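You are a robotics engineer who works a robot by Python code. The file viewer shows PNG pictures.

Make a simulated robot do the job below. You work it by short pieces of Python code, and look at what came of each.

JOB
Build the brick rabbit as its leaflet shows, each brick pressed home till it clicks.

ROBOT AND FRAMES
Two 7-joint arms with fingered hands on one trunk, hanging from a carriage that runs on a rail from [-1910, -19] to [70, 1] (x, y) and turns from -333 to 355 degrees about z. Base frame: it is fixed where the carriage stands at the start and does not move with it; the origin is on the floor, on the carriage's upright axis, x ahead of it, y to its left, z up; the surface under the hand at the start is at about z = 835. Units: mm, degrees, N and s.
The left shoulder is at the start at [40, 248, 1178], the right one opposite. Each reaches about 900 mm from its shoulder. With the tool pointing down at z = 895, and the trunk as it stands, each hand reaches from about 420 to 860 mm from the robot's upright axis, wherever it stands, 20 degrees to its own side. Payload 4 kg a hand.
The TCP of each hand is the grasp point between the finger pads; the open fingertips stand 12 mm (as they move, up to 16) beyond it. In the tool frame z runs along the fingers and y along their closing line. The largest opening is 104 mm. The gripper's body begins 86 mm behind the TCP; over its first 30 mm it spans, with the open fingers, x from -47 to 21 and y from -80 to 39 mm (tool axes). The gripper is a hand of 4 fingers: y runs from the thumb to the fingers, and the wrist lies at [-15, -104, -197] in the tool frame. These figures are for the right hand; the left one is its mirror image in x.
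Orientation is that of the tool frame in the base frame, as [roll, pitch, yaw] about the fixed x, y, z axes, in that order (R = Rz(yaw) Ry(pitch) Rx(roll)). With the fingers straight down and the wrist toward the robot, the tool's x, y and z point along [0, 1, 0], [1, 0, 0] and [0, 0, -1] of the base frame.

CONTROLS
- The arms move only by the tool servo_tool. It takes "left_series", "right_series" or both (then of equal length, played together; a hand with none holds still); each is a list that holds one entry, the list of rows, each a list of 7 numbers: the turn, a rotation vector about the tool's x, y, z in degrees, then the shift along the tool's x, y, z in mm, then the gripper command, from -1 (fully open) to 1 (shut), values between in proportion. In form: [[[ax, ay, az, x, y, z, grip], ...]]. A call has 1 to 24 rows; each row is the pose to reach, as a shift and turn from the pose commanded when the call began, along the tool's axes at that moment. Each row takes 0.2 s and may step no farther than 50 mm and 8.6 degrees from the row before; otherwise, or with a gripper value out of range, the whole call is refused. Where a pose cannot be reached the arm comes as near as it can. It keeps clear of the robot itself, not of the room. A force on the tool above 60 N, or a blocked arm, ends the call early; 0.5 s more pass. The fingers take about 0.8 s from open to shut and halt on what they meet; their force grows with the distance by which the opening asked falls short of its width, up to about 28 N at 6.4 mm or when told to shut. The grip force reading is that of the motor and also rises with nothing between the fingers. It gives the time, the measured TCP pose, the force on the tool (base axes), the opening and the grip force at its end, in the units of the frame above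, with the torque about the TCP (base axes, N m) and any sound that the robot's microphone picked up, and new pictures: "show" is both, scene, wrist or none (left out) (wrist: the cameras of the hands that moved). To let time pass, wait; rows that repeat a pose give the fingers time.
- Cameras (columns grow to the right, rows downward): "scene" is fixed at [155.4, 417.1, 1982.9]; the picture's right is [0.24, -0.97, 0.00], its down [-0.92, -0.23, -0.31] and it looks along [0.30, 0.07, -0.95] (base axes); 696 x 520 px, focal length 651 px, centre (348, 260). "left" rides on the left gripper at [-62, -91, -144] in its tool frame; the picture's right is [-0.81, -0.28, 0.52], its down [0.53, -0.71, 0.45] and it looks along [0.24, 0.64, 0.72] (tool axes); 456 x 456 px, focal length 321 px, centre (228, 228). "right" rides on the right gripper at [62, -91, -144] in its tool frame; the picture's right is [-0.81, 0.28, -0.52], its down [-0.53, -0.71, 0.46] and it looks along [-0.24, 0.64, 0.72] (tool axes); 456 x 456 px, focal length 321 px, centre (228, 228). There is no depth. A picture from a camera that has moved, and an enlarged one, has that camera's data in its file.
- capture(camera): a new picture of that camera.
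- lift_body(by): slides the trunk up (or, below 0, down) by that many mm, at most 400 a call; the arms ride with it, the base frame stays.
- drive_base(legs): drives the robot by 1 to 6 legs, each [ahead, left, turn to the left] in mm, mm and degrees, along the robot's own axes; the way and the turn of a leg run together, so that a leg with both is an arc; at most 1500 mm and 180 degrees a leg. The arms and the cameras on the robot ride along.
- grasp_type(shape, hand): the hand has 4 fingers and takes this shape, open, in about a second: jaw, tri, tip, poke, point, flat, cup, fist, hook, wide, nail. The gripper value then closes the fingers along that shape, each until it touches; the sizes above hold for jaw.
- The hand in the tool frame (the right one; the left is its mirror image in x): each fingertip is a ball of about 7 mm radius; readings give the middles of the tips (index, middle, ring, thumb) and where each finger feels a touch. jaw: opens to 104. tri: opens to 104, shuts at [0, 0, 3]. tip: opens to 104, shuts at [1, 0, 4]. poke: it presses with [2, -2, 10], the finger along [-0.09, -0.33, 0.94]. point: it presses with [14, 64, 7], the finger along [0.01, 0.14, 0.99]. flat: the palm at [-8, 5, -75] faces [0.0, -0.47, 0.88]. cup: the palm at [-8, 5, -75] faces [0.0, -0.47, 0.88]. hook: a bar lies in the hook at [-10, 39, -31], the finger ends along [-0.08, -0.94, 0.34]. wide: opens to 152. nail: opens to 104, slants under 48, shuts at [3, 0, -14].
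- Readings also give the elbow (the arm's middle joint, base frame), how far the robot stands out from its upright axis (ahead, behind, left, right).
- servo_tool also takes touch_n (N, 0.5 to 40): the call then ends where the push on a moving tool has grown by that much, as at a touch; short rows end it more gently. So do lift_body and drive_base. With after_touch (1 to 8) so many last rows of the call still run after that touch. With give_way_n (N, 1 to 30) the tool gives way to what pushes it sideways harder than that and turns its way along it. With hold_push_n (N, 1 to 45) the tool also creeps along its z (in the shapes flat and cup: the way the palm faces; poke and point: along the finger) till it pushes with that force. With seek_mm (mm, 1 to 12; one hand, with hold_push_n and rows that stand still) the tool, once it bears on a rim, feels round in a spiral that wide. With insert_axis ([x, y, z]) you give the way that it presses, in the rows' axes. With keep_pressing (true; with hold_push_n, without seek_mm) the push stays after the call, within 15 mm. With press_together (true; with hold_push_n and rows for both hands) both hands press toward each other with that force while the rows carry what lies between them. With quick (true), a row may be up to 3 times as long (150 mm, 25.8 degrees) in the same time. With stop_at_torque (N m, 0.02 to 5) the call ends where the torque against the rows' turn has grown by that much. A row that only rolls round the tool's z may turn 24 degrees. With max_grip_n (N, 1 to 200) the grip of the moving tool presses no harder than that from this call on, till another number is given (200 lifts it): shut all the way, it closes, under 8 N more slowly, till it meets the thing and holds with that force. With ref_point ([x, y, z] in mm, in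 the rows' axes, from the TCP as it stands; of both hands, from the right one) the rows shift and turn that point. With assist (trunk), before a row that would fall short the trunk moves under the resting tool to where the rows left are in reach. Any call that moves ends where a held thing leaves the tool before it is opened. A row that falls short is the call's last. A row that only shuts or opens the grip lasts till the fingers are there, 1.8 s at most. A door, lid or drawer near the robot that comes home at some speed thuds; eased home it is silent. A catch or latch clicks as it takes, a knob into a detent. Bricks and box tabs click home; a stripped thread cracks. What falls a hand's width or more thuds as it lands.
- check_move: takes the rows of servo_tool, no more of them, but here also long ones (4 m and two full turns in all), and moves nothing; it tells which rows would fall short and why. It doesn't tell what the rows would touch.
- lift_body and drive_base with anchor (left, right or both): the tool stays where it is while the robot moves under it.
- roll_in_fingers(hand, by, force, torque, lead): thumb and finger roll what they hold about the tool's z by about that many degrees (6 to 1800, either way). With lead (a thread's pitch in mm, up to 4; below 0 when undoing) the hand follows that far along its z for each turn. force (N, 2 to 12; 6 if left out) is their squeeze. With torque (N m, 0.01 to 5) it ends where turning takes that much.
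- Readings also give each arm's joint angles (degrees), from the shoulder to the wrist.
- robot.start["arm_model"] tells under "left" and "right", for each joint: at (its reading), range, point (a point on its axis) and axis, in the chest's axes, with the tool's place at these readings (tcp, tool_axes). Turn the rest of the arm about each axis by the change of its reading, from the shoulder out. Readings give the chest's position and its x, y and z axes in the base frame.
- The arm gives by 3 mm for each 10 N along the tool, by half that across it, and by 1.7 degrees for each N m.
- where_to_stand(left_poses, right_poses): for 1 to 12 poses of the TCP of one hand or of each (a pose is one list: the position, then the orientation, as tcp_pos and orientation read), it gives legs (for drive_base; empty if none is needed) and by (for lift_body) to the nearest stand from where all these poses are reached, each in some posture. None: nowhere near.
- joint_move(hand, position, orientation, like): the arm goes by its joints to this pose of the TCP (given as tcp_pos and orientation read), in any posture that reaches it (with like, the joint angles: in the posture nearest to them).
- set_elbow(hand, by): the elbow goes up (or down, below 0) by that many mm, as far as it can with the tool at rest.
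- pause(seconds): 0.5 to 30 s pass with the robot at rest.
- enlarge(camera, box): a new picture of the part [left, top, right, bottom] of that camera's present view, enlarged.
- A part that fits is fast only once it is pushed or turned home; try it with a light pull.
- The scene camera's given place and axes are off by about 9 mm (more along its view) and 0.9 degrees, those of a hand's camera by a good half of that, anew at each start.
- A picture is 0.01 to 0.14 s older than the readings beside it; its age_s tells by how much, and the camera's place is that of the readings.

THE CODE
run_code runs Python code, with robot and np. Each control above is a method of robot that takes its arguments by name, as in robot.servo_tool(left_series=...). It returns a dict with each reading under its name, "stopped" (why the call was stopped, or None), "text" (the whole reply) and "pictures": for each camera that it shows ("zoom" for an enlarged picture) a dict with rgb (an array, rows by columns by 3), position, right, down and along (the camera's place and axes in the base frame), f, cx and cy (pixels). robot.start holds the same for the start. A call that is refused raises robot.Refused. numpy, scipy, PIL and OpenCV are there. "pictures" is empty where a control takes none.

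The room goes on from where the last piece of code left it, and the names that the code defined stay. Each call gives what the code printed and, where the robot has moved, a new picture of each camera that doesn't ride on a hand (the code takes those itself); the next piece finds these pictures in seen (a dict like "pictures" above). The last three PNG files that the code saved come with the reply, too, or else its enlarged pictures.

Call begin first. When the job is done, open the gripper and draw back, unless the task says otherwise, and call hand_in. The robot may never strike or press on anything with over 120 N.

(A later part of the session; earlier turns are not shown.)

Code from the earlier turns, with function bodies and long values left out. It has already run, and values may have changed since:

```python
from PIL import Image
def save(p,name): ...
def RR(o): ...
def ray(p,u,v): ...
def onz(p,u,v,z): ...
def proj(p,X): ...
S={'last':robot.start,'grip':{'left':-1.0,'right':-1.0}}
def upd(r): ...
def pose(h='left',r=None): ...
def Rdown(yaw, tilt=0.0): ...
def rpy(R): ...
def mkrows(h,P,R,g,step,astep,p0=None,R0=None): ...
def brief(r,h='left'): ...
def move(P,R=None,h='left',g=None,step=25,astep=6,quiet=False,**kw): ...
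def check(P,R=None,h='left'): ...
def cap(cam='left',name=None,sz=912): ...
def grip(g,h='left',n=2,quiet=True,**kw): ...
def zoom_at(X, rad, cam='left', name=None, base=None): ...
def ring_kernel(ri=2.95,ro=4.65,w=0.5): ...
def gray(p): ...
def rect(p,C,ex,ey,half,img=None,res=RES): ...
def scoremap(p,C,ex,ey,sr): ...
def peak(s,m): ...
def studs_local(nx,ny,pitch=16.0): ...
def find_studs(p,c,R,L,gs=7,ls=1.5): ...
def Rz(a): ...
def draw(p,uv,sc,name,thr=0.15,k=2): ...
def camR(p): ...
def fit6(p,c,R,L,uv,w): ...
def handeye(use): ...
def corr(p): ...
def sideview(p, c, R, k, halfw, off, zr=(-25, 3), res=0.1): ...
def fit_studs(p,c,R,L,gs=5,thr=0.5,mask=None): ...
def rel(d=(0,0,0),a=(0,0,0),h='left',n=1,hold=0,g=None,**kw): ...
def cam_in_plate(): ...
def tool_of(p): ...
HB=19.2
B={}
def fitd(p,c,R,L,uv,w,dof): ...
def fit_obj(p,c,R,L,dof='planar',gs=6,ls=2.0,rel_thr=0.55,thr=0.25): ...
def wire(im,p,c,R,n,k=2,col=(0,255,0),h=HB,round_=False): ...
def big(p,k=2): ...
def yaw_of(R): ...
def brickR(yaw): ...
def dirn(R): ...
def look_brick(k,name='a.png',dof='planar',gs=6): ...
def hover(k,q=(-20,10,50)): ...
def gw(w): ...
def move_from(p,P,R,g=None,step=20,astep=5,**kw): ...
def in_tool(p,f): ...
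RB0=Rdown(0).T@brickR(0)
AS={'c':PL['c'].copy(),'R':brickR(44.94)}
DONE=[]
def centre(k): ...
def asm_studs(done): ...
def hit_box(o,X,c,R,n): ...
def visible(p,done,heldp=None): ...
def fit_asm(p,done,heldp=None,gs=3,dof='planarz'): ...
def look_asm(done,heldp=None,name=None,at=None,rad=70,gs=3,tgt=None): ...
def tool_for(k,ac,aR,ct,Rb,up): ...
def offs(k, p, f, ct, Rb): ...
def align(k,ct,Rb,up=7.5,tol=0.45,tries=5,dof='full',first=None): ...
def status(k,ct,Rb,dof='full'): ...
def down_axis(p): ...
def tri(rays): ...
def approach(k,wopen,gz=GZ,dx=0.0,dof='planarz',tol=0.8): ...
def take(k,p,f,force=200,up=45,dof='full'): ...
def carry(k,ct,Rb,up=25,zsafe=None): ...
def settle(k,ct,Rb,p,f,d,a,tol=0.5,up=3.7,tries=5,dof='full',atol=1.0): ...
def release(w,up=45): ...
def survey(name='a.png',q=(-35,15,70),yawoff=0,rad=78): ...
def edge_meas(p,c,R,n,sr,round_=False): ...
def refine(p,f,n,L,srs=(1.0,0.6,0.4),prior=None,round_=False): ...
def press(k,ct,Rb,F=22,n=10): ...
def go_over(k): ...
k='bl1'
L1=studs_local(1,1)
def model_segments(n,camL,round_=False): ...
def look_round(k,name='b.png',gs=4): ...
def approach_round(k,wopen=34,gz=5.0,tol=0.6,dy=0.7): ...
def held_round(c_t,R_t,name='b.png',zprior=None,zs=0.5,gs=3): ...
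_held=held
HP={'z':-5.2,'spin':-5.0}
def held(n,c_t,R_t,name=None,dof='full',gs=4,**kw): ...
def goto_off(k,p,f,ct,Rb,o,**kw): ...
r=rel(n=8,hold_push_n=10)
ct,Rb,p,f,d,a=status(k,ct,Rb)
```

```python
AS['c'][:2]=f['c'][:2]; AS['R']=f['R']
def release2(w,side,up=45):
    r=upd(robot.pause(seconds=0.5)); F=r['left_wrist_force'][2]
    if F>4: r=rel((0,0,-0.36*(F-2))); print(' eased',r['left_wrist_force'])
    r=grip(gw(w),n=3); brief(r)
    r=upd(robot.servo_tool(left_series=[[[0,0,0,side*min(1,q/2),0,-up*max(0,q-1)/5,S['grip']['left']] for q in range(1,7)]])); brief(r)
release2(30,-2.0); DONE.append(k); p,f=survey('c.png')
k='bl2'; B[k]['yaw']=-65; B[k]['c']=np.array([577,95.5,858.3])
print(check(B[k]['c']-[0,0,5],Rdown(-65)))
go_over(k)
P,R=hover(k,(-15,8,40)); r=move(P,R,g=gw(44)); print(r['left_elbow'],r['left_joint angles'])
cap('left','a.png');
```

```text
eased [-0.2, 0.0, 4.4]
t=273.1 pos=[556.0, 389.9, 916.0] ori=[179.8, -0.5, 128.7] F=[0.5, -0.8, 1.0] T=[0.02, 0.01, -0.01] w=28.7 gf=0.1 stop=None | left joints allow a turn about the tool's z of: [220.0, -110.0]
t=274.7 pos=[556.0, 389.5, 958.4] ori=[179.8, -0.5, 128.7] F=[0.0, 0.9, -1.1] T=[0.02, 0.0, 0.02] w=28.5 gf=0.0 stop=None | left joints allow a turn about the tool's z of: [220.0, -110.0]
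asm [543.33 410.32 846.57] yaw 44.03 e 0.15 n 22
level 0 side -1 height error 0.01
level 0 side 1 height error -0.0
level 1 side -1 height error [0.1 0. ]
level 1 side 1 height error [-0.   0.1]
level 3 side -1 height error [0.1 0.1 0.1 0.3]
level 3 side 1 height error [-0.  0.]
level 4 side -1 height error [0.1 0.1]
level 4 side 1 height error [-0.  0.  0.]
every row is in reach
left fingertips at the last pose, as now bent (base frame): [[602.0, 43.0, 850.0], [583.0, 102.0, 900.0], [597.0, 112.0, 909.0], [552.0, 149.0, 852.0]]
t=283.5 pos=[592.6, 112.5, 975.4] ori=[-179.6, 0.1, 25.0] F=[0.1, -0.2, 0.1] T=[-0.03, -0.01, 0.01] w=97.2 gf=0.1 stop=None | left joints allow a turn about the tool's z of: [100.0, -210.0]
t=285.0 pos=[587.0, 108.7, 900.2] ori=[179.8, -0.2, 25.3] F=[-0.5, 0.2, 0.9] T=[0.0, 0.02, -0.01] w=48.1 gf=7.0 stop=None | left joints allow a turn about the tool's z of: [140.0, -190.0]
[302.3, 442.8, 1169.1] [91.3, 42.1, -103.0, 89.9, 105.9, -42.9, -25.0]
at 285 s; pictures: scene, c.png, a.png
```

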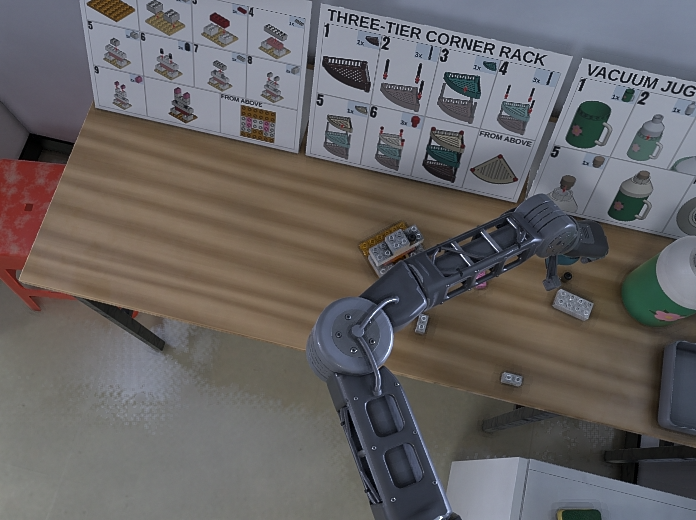

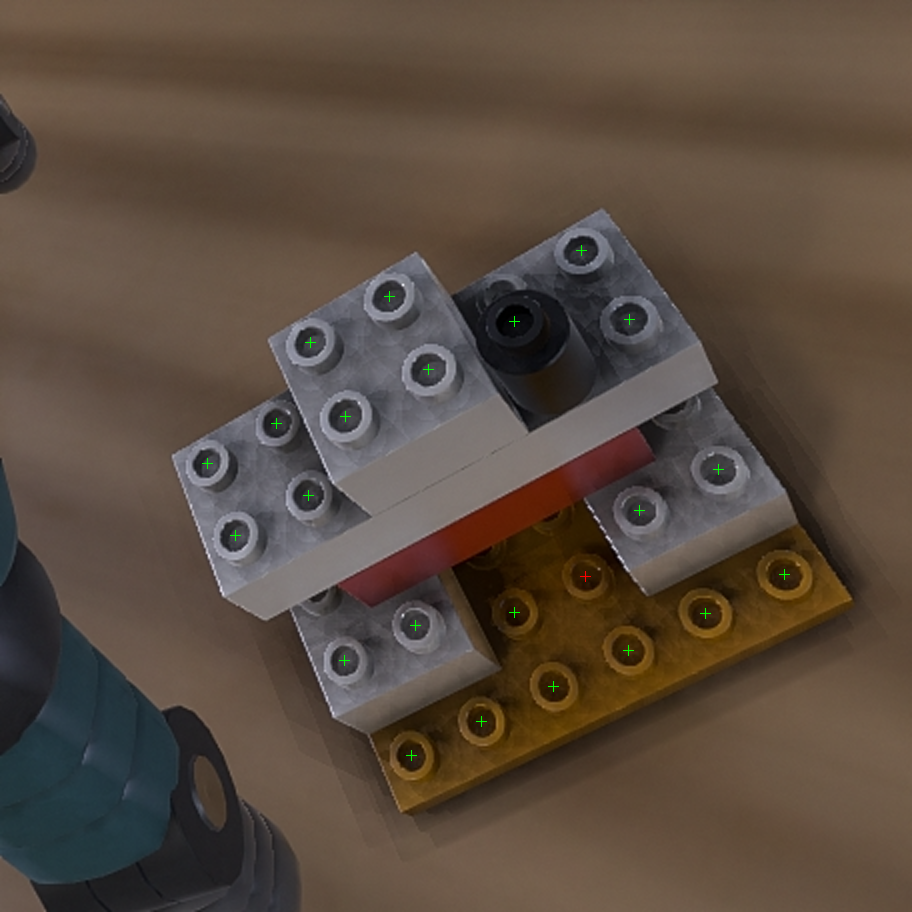

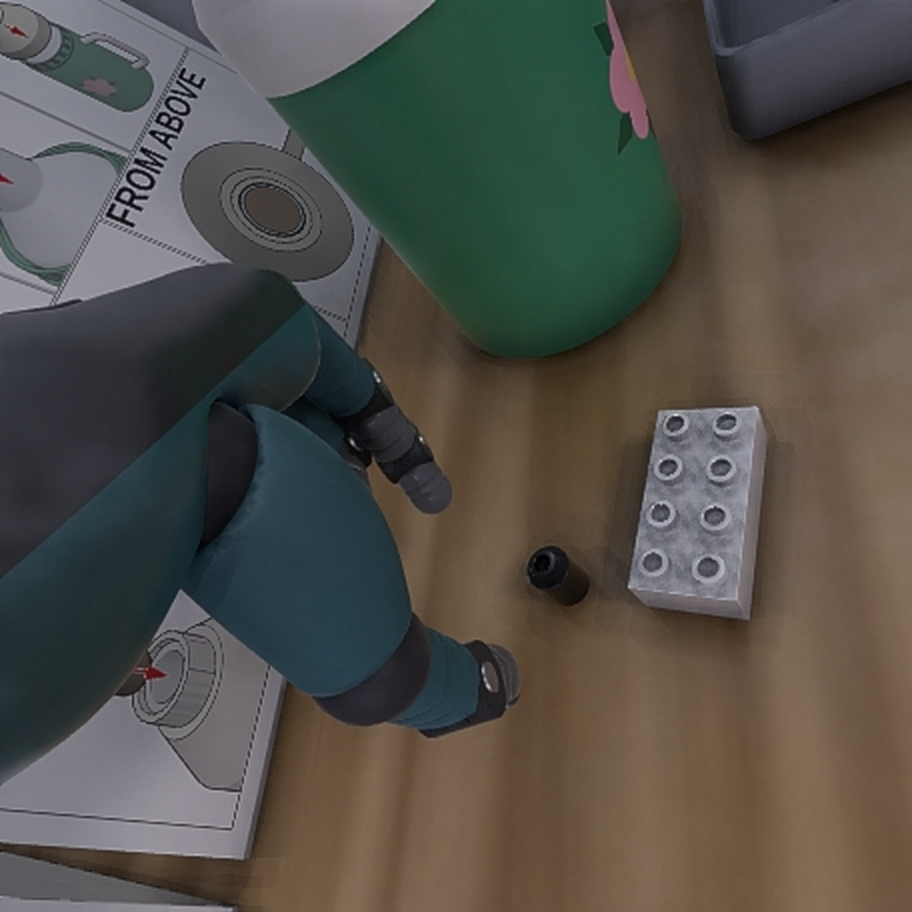

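```python
r=grip(gw(40),n=3); brief(r)
p,f=approach_round(k,wopen=32)
```

```text
t=285.9 pos=[586.8, 108.8, 899.8] ori=[179.9, -0.2, 25.3] F=[-1.3, -0.1, -0.6] T=[-0.01, -0.02, -0.02] w=41.1 gf=0.0 stop=None | left joints allow a turn about the tool's z of: [140.0, -190.0]
bl2 [578.16  94.24 858.3 ] [1.16] in tool [-14.23   9.72  40.23]
t=286.9 pos=[577.4, 93.9, 871.3] ori=[180.0, 0.3, 24.9] F=[0.3, -0.1, 1.3] T=[-0.04, -0.03, 0.0] w=31.1 gf=0.1 stop=None | left joints allow a turn about the tool's z of: [140.0, -190.0]
bl2 [578.13  92.91 858.3 ] [0.95] in tool [ 1.59  0.01 13.57]
t=288.2 pos=[578.9, 94.3, 853.6] ori=[-179.7, -0.3, 24.7] F=[-0.3, 0.1, 0.2] T=[0.01, -0.01, 0.01] w=31.7 gf=0.0 stop=None | left joints allow a turn about the tool's z of: [140.0, -10.0]
bl2 [578.29  93.42 858.3 ] [0.8] in tool [-0.42 -0.18 -5.14]
[[-0.3, 23.3, 4.3], [7.3, -3.6, -46.7], [25.1, -6.8, -54.9], [-0.1, -22.7, 2.8]]
at 288 s; pictures: scene, a.png, b.png
```

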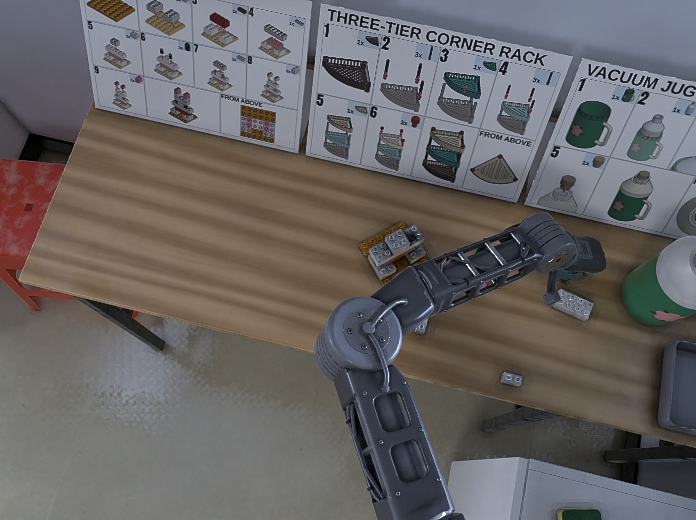

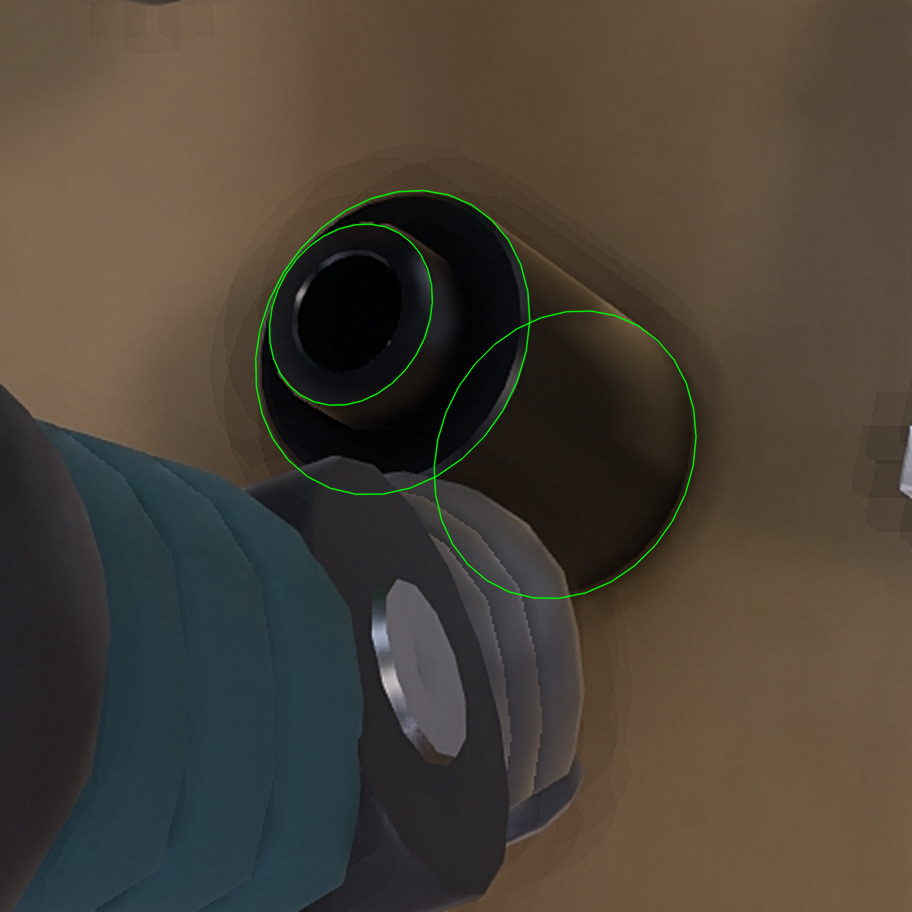

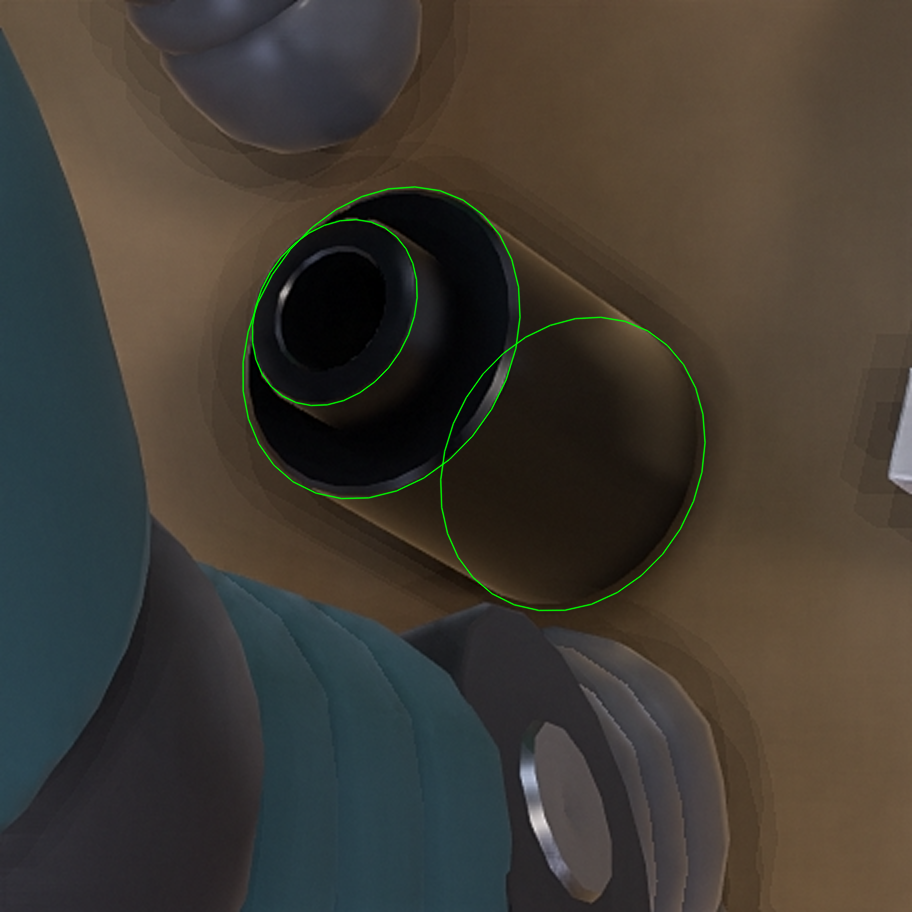

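```python
r=grip(1,n=4,max_grip_n=7); r=grip(1,n=2,max_grip_n=12); brief(r); print(r['left_fingertips'])
p,f=look_round(k,'a.png'); ct=in_tool(p,f)[0]
r=rel((0,0,-40),n=5); brief(r)
HP.update(z=-4.8,spin=5.0)
ct,Rb=held((1,1),ct,RB0)
carry(k,ct,Rb,up=32)
ct,Rb,p,f,d,a=status(k,ct,Rb)
```

```text
t=291.0 pos=[578.7, 94.4, 853.2] ori=[-179.7, -0.3, 24.7] F=[0.2, 0.3, -0.2] T=[0.01, -0.01, 0.0] w=11.9 gf=12.2 stop=None | left_touch: [[-0.8, 9.2, 4.0], -, -, [-0.1, -6.5, 3.5]] | left joints allow a turn about the tool's z of: [140.0, -10.0]
[[-0.8, 13.7, 3.7], [8.1, -2.3, -57.2], [25.4, -4.3, -66.1], [-1.0, -10.8, 3.0]]
bl2 [578.94  92.16 858.3 ] [0.68] in tool [-0.16  1.36 -5.58]
t=292.5 pos=[579.2, 94.0, 893.4] ori=[-179.7, -0.3, 24.8] F=[-0.3, -0.4, 0.4] T=[0.0, 0.01, 0.0] w=11.9 gf=12.3 stop=None | left_touch: [[-0.8, 8.1, 4.6], -, -, [-0.5, -6.0, 3.0]] | left joints allow a turn about the tool's z of: [140.0, -190.0]
held [ 0.17  1.91 -4.8 ] tilt [ 1.09 -1.18 -0.  ] edge 0.35/14 [0.56]
t=298.0 pos=[517.1, 420.0, 968.0] ori=[179.3, -1.1, 139.0] F=[0.3, 0.4, -0.5] T=[0.01, 0.02, -0.01] w=11.9 gf=12.0 stop=None | left_touch: [[-0.8, 8.7, 4.5], -, -, [-1.2, -6.2, 3.3]] | left joints allow a turn about the tool's z of: [240.0, -100.0]
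t=299.1 pos=[521.5, 420.7, 948.2] ori=[178.6, -1.5, 139.3] F=[0.5, -0.3, -0.3] T=[0.0, -0.03, 0.03] w=11.9 gf=12.2 stop=None | left_touch: [[-0.9, 9.2, 3.6], -, -, [-1.3, -6.0, 3.7]] | left joints allow a turn about the tool's z of: [240.0, -100.0]
[161.1, 550.6, 1196.9] [109.3, 72.8, -115.6, 115.4, 53.5, -84.7, 95.1]
held [ 0.02  1.94 -4.8 ] tilt [ 1.54 -1.41 -0.  ] edge 0.46/11 [0.77]
asm [544.23 412.6  845.89] yaw 44.10 e 0.17 n 17
  off [ 0.68 -1.89 29.62] ang [-0.05  0.06  0.4 ]
at 299 s; pictures: scene, b.png, a.png
```

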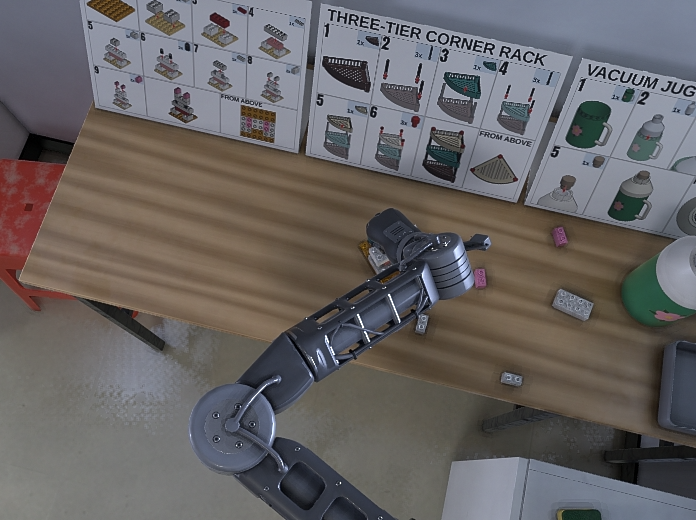

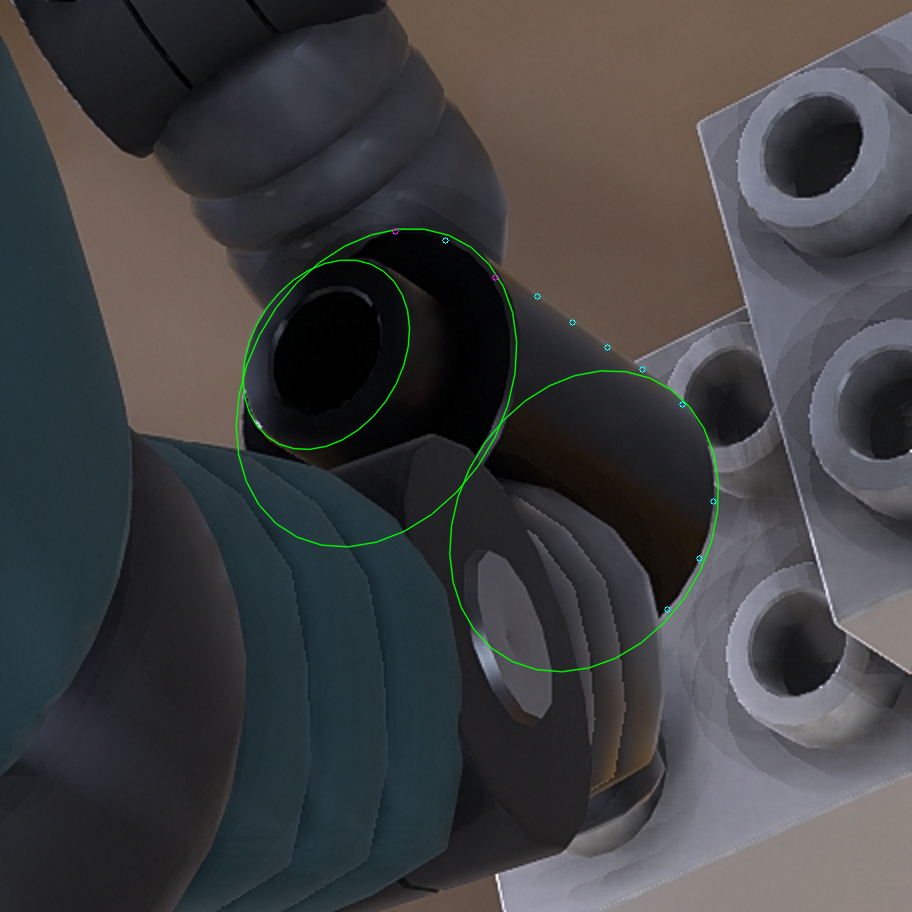

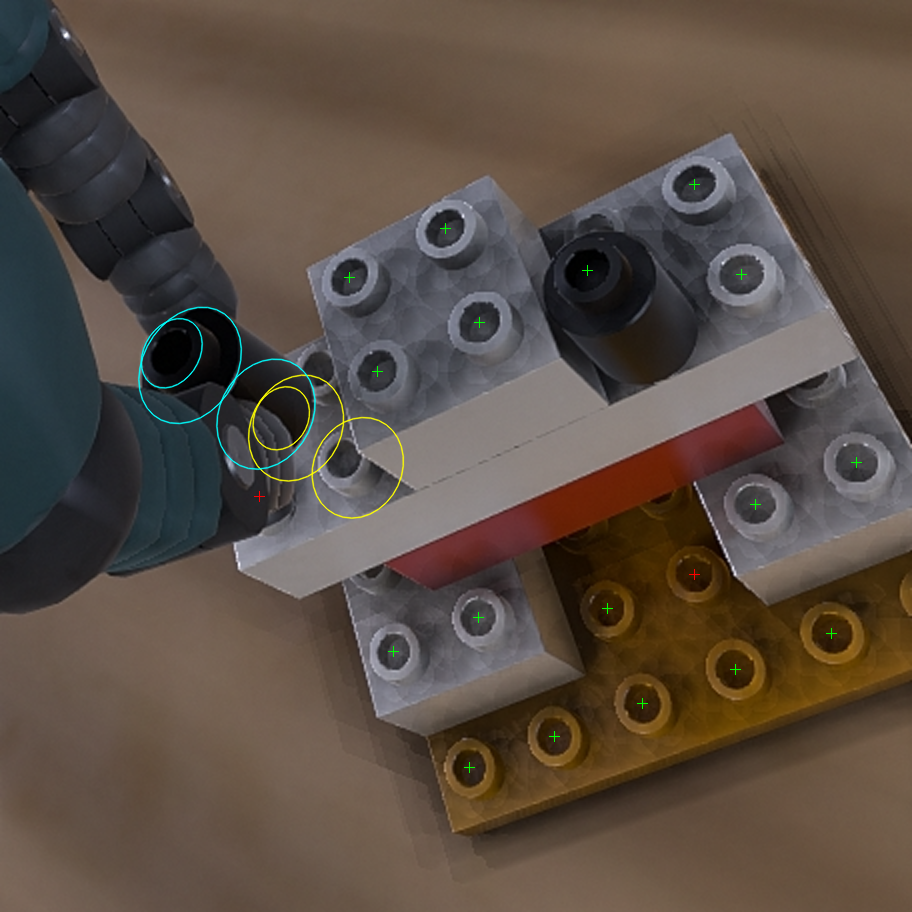

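```python
AS['c'][:2]=f['c'][:2]; AS['R']=f['R']; HP['z']=-6.1
ct,Rb=held((1,1),ct,Rb); ct,Rb=held((1,1),ct,Rb)
def held(n,c_t,R_t,name=None,dof='full',gs=4,**kw):
    if tuple(n)==(1,1):
        if HP.get('freeze'):
            P,Rt=pose(); p=corr(zoom_at(P+Rt@(c_t+[0,0,10]),20)); P,Rt=tool_of(p)
            f=fit_obj(p,P+Rt@c_t,Rt@R_t,L1,'xy',gs=2); ct=in_tool(p,f)[0]; print('held',ct,f['sc'])
            Image.fromarray(wire(big(p),p,f['c'],f['R'],(1,1),round_=True)).save('b.png'); return ct,R_t
        ct,Rb=held_round(c_t,R_t,name or 'b.png',zprior=HP['z'],gs=2); return ct,Rb@Rz(-HP['spin'])
    return _held(n,c_t,R_t,name,dof,gs,**kw)
HP['freeze']=True
ct,Rb,p,f,d,a=status(k,ct,Rb)
r=goto_off(k,p,f,ct,Rb,(-3,0,22),step=4)
ct,Rb,p,f,d,a=status(k,ct,Rb)
r=goto_off(k,p,f,ct,Rb,(-2.5,0,8),step=4,touch_n=2.5)
ct,Rb,p,f,d,a=status(k,ct,Rb)
for it in range(4):
    if np.hypot(d[0]+0.2,d[1])<0.6 and d[2]<7.5: break
    r=goto_off(k,p,f,ct,Rb,(-0.3,0,6)); ct,Rb,p,f,d,a=status(k,ct,Rb)
```

```text
held [-0.53  1.04 -6.1 ] tilt [ 1.02 -0.97 -0.  ] edge 0.39/10 [0.69]
held [-0.58  1.06 -6.09] tilt [ 1.1  -0.78 -0.  ] edge 0.40/12 [0.79]
held [-0.59  1.05 -6.09] [0.73]
asm [544.2  412.61 845.9 ] yaw 44.11 e 0.17 n 17
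  off [ 1.15 -2.57 30.87] ang [0.33 0.73 0.4 ]
   F [-0.2, -0.5, -0.2] None 
held [-0.59  1.06 -6.09] [0.79]
asm [544.67 411.81 845.68] yaw 44.04 e 0.14 n 16
  off [-3.94 -1.05 22.13] ang [-0.19 -0.19 -0.12]
   F [-0.4, 0.3, 0.9] None 
held [-1.27  0.87 -6.11] [0.81]
asm [544.67 411.29 845.58] yaw 43.98 e 0.22 n 17
  off [-1.57 -1.78  7.66] ang [-0.07 -0.16 -0.1 ]
   F [0.5, 0.4, 0.6] None 
held [-1.28  0.87 -6.11] [0.71]
asm [543.39 411.17 845.31] yaw 43.97 e 0.22 n 16
  off [-0.74  0.29  5.34] ang [ 0.08  0.31 -0.09]
   F [0.2, -0.3, -0.1] None 
held [-0.49  0.88 -6.1 ] [0.68]
asm [544.5  410.06 846.96] yaw 44.14 e 0.25 n 17
  off [-0.96  0.2   6.29] ang [-0.18 -0.09  0.15]
   F [-0.1, 0.1, 0.7] None 
held [-0.47  0.88 -6.1 ] [0.76]
asm [544.14 410.62 845.77] yaw 43.87 e 0.28 n 17
  off [0.21 1.11 5.32] ang [ 0.44  0.04 -0.08]
   F [-0.4, -0.1, -0.4] None 
held [-0.46  0.89 -6.1 ] [0.72]
asm [543.47 411.52 846.53] yaw 43.85 e 0.28 n 16
  off [-1.5  -0.67  6.19] ang [-0.18 -0.11 -0.06]
at 304 s; pictures: scene, b.png, a.png
```

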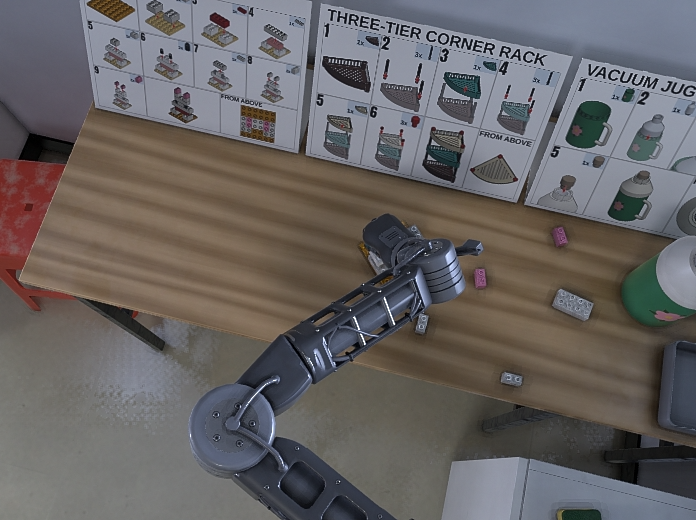

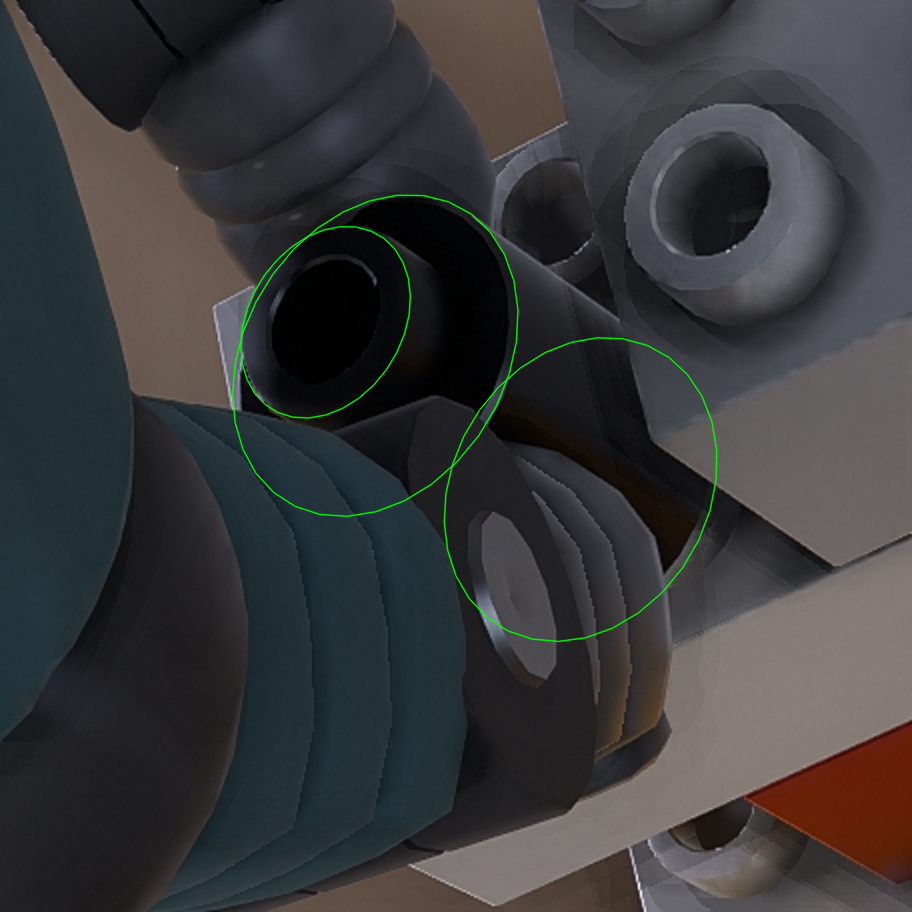

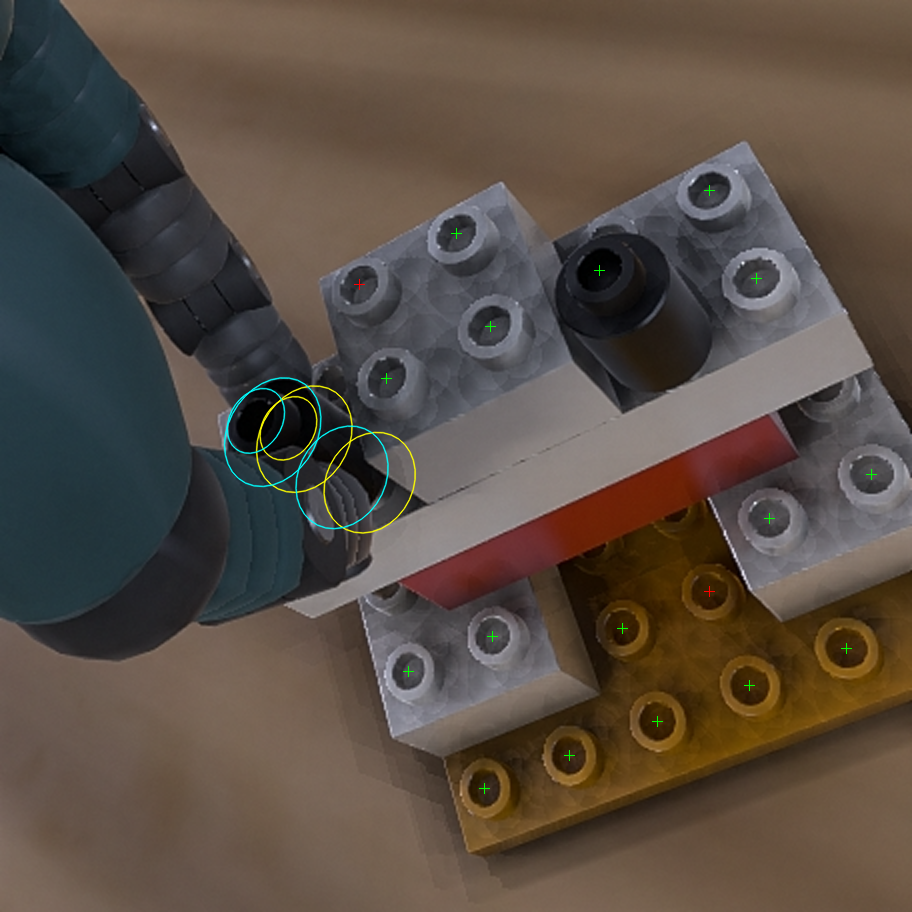

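```python
def nudge(k,p,f,ct,Rb,d,a,up,gain=0.6,bias=(0,0),**kw):
    o=np.array(bias)+(1-gain)*(d[:2]-np.array(bias))
    return goto_off(k,p,f,ct,Rb,(o[0],o[1],up),**kw)
for it in range(6):
    r=nudge(k,p,f,ct,Rb,d,a,3.3,gain=0.7,bias=(-0.1,0),step=1.5); ct,Rb,p,f,d,a=status(k,ct,Rb)
    if np.hypot(d[0],d[1])<0.55 and d[2]<3.9: break
```

```text
F [0.4, 0.2, -1.0] None 
held [-0.45  0.88 -6.1 ] [0.81]
asm [545.05 410.4  846.49] yaw 44.08 e 0.18 n 16
  off [-0.37  0.65  4.44] ang [-0.17 -0.19 -0.15]
   F [-0.2, -0.7, 1.7] None 
held [-0.31  1.05 -6.09] [0.73]
asm [544.08 410.9  845.86] yaw 44.07 e 0.28 n 16
  off [-0.9   1.22  3.68] ang [0.02 0.29 0.41]
   F [0.4, 0.6, 3.8] None 
held [ 0.49  1.56 -6.07] [0.75]
asm [544.48 411.09 844.97] yaw 44.03 e 0.22 n 17
  off [-1.15  1.24  3.52] ang [ 0.24  0.14 -0.1 ]
   F [0.8, -0.2, 1.8] None 
held [ 0.37  1.29 -6.08] [0.93]
asm [544.26 411.56 845.79] yaw 44.32 e 0.20 n 15
  off [0.31 0.01 2.76] ang [ 0.06 -0.22 -0.34]
at 306 s; pictures: scene, b.png, a.png
```

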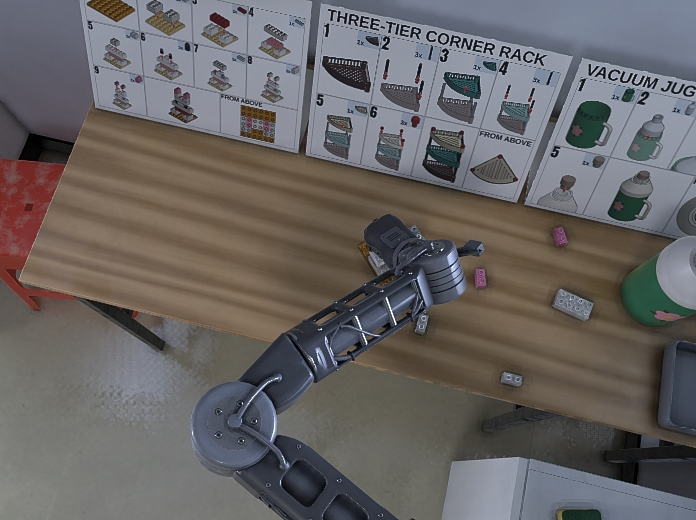

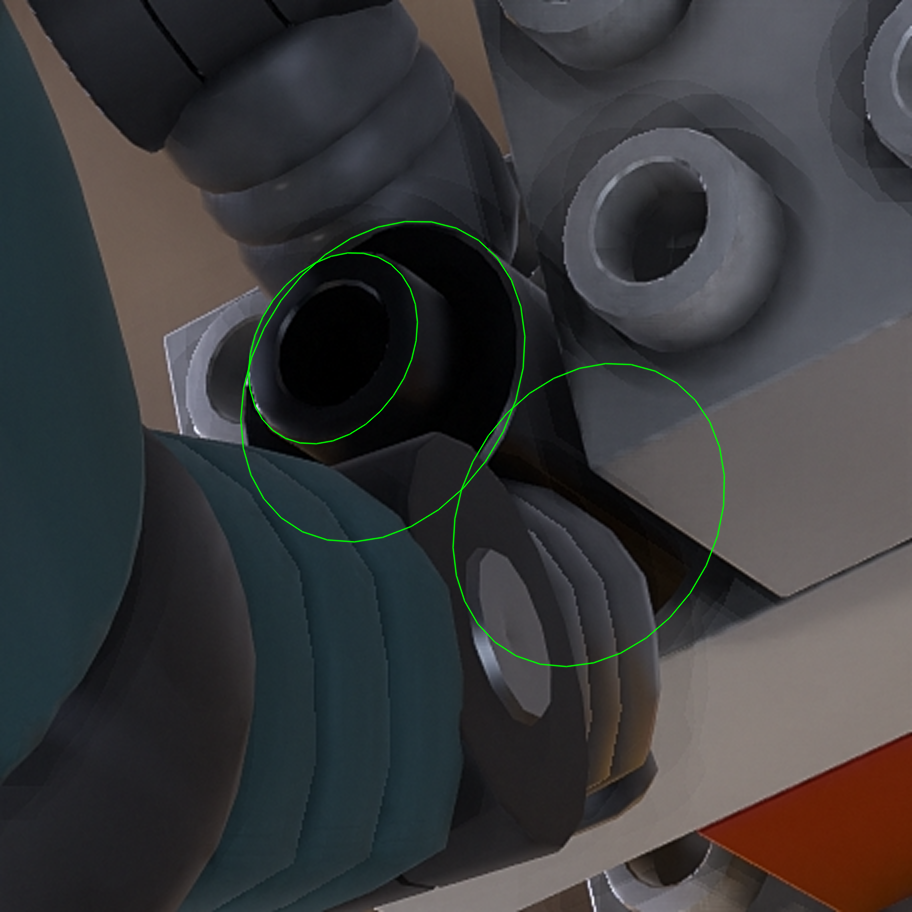

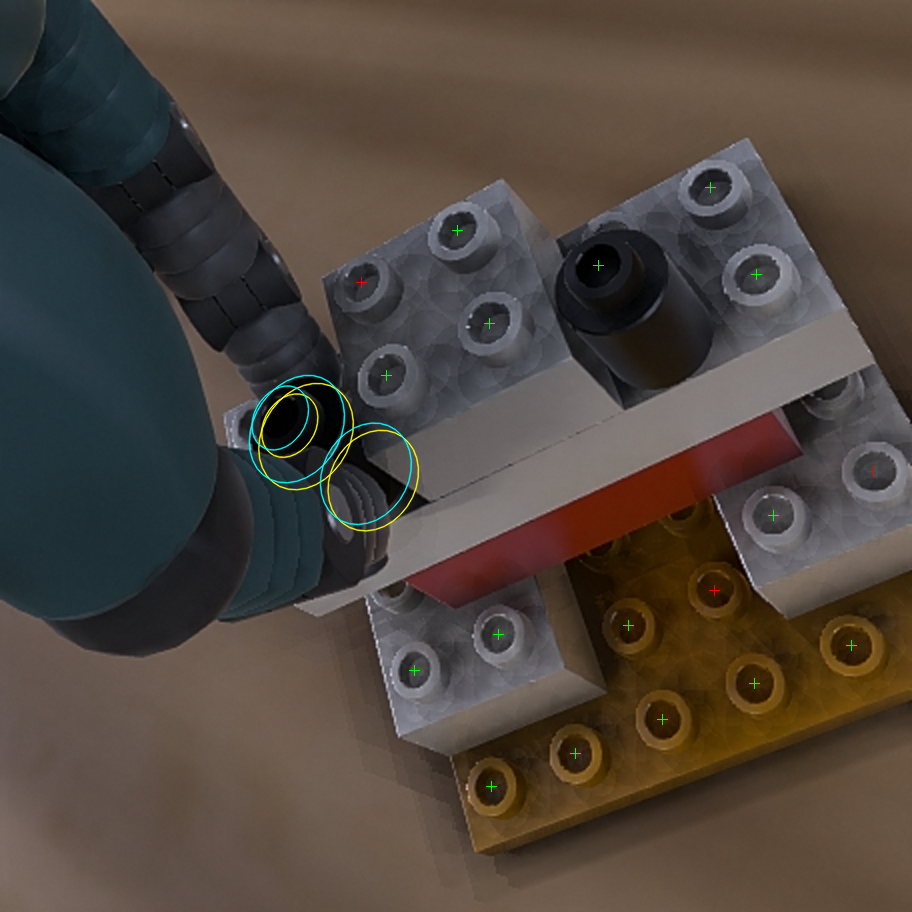

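```python
r=rel(n=8,hold_push_n=10); brief(r)
ct,Rb,p,f,d,a=status(k,ct,Rb)
if 'click' in r['text'] and d[2]<0.8:
    AS['c'][:2]=f['c'][:2]; AS['R']=f['R']
    release2(30,2.0); DONE.append(k); p,f=survey('c.png')
```

```text
t=307.4 pos=[523.0, 421.5, 915.4] ori=[178.9, -0.3, 138.9] F=[-3.0, 0.3, 9.5] T=[-0.03, 0.01, -0.03] w=13.7 gf=11.6 stop=None | left_touch: [[0.6, 9.5, 3.2], -, -, [1.1, -7.6, 2.3]] | left joints allow a turn about the tool's z of: [240.0, -100.0] | heard: click
held [ 1.18  1.59 -6.06] [0.93]
asm [543.96 411.12 845.67] yaw 44.18 e 0.20 n 17
  off [-0.65  1.17 -1.71] ang [ 0.22 -0.34 -0.35]
 eased [-1.8, 1.6, 6.7]
t=311.0 pos=[523.2, 420.7, 915.5] ori=[179.1, -0.5, 138.9] F=[-0.2, 0.5, 0.0] T=[0.01, 0.02, 0.04] w=29.2 gf=0.0 stop=None | left joints allow a turn about the tool's z of: [240.0, -90.0]
t=312.6 pos=[520.6, 424.6, 957.8] ori=[179.1, -0.5, 138.9] F=[0.0, -0.4, 0.1] T=[-0.01, 0.02, 0.0] w=29.2 gf=0.1 stop=None | left joints allow a turn about the tool's z of: [240.0, -100.0]
asm [544.08 409.56 846.27] yaw 45.03 e 0.19 n 16
level 0 side -1 height error -0.0
level 0 side 1 height error -0.0
level 1 side -1 height error [0.1 0.1]
level 1 side 1 height error [-0.]
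level 3 side 1 height error [ 0. -0.]
level 4 side -1 height error [-0.  0.]
level 4 side 1 height error [-0.1 -0.  -0.1]
at 313 s; pictures: scene, b.png, a.png, c.png
```

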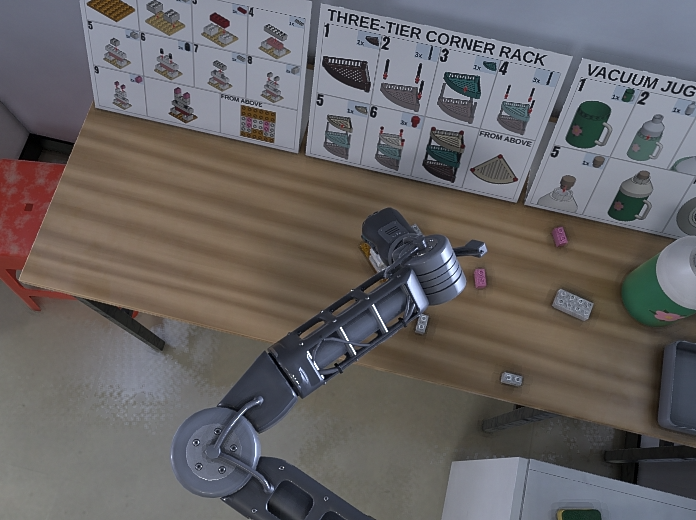

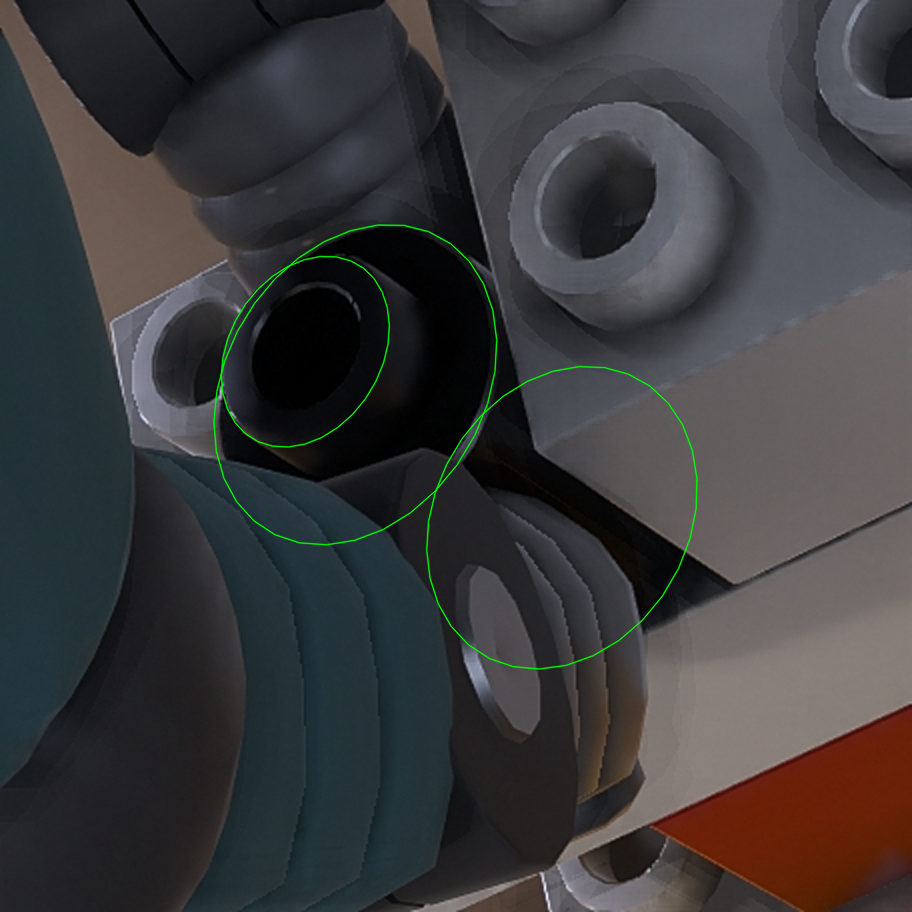

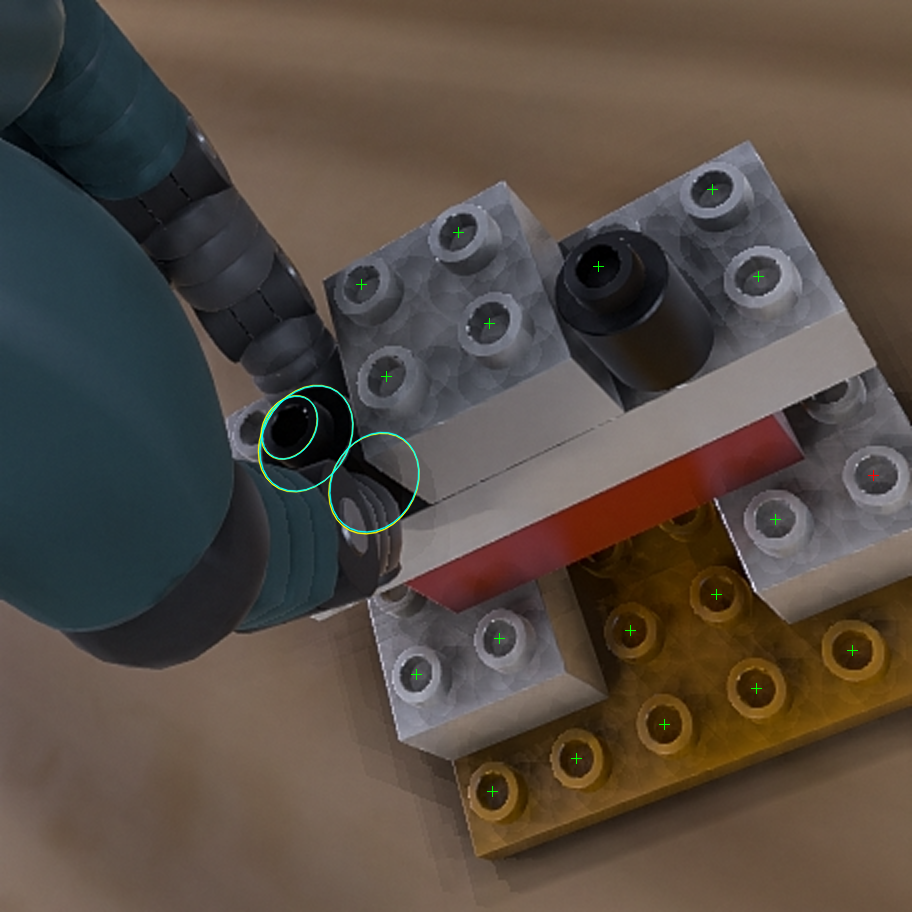

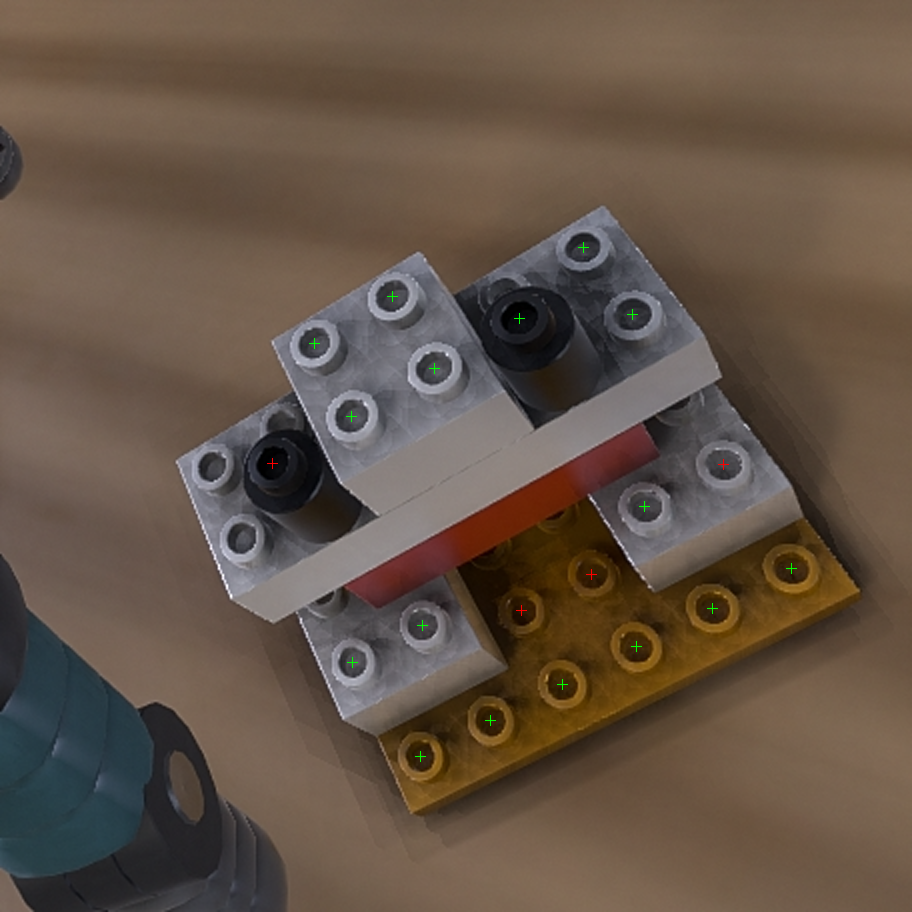

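```python
pz=corr(zoom_at(f['c']+f['R']@np.array([0,-4,4*HB]),40))
Lq=np.array([[x,y,4*HB] for x,y in [(-8,-8),(8,-8),(-8,8),(8,8),(-24,-8),(24,-8)]],float)
uv,sc=find_studs(pz,f['c'],f['R'],Lq,gs=0,ls=1.5)
for l,u,s_ in zip(Lq,uv,sc):
    o,dd=ray(pz,*u); X=f['c']+f['R']@l; t=np.linalg.lstsq(np.c_[dd,-f['R'][:,2]],X-o,rcond=None); print(l,'dz %.2f'%t[0][1],'score %.2f'%s_)
HP['freeze']=False
r=upd(robot.grasp_type(shape='tri',hand='left')); S['grip']['left']=-1
r=grip(gw(60),n=2,max_grip_n=200)
k='w24'; B[k]['c']=np.array([529,76,858.7]); B[k]['yaw']=-11
go_over(k)
p,f=approach(k,50,gz=8)
```

```text
[-8.  -8.  76.8] dz -0.08 score 1.07
[ 8.  -8.  76.8] dz -0.17 score 1.07
[-8.   8.  76.8] dz -0.04 score 1.12
[ 8.   8.  76.8] dz -0.08 score 1.06
[-24.   -8.   76.8] dz -0.38 score 1.37
[24.  -8.  76.8] dz 0.00 score 1.41
t=319.3 pos=[523.9, 97.2, 978.3] ori=[-179.9, -0.1, 79.0] F=[-0.1, 0.2, 0.4] T=[-0.01, 0.0, -0.01] w=59.7 gf=0.0 stop=None | left joints allow a turn about the tool's z of: [210.0, -120.0]
t=320.3 pos=[523.2, 96.6, 907.9] ori=[-179.9, 0.0, 79.0] F=[0.5, 0.5, -0.2] T=[-0.01, -0.02, -0.06] w=59.7 gf=0.1 stop=None | left joints allow a turn about the tool's z of: [210.0, -120.0]
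w24 [529.    74.35 858.84] yaw -11.29 e 0.05 8 [0.89 0.91 1.15 0.95 0.94 1.07 0.93 1.01]
t=321.5 pos=[530.4, 74.7, 874.3] ori=[179.5, 0.1, 79.1] F=[0.3, 0.3, 0.0] T=[0.0, 0.02, -0.01] w=49.5 gf=0.0 stop=None | left joints allow a turn about the tool's z of: [40.0, -120.0]
w24 [527.47  74.66 859.31] yaw -11.25 e 0.08 6 [0.03 0.23 1.02 0.89 0.98 1.06 0.92 0.97]
[ 1.19 -2.   15.78]
t=322.9 pos=[530.1, 78.3, 849.2] ori=[-179.8, 0.0, 78.5] F=[0.1, -0.1, 0.2] T=[0.03, -0.03, 0.0] w=49.5 gf=0.0 stop=None | left joints allow a turn about the tool's z of: [40.0, -120.0]
w24 [527.27  75.11 859.49] yaw -11.25 e 0.07 6 [0.01 0.01 1.01 0.76 0.94 1.14 0.85 1.02]
[-1.59 -0.1  -9.38]
w24 [527.9   74.37 858.9 ] yaw -11.23 e 0.14 5 [0.   0.   0.86 0.59 0.96 1.08 0.87 0.96]
[ 0.06 -0.84 -7.19]
w24 [528.48  75.22 857.27] yaw -11.32 e 0.11 6 [0.   0.   0.84 0.61 0.97 1.09 0.89 1.03]
[-0.5  -1.75 -8.21]
[318.4, 418.0, 1179.6] [94.7, 36.3, -114.1, 111.3, 46.0, -57.8, 82.6]
at 324 s; pictures: scene, a.png, b.png
```

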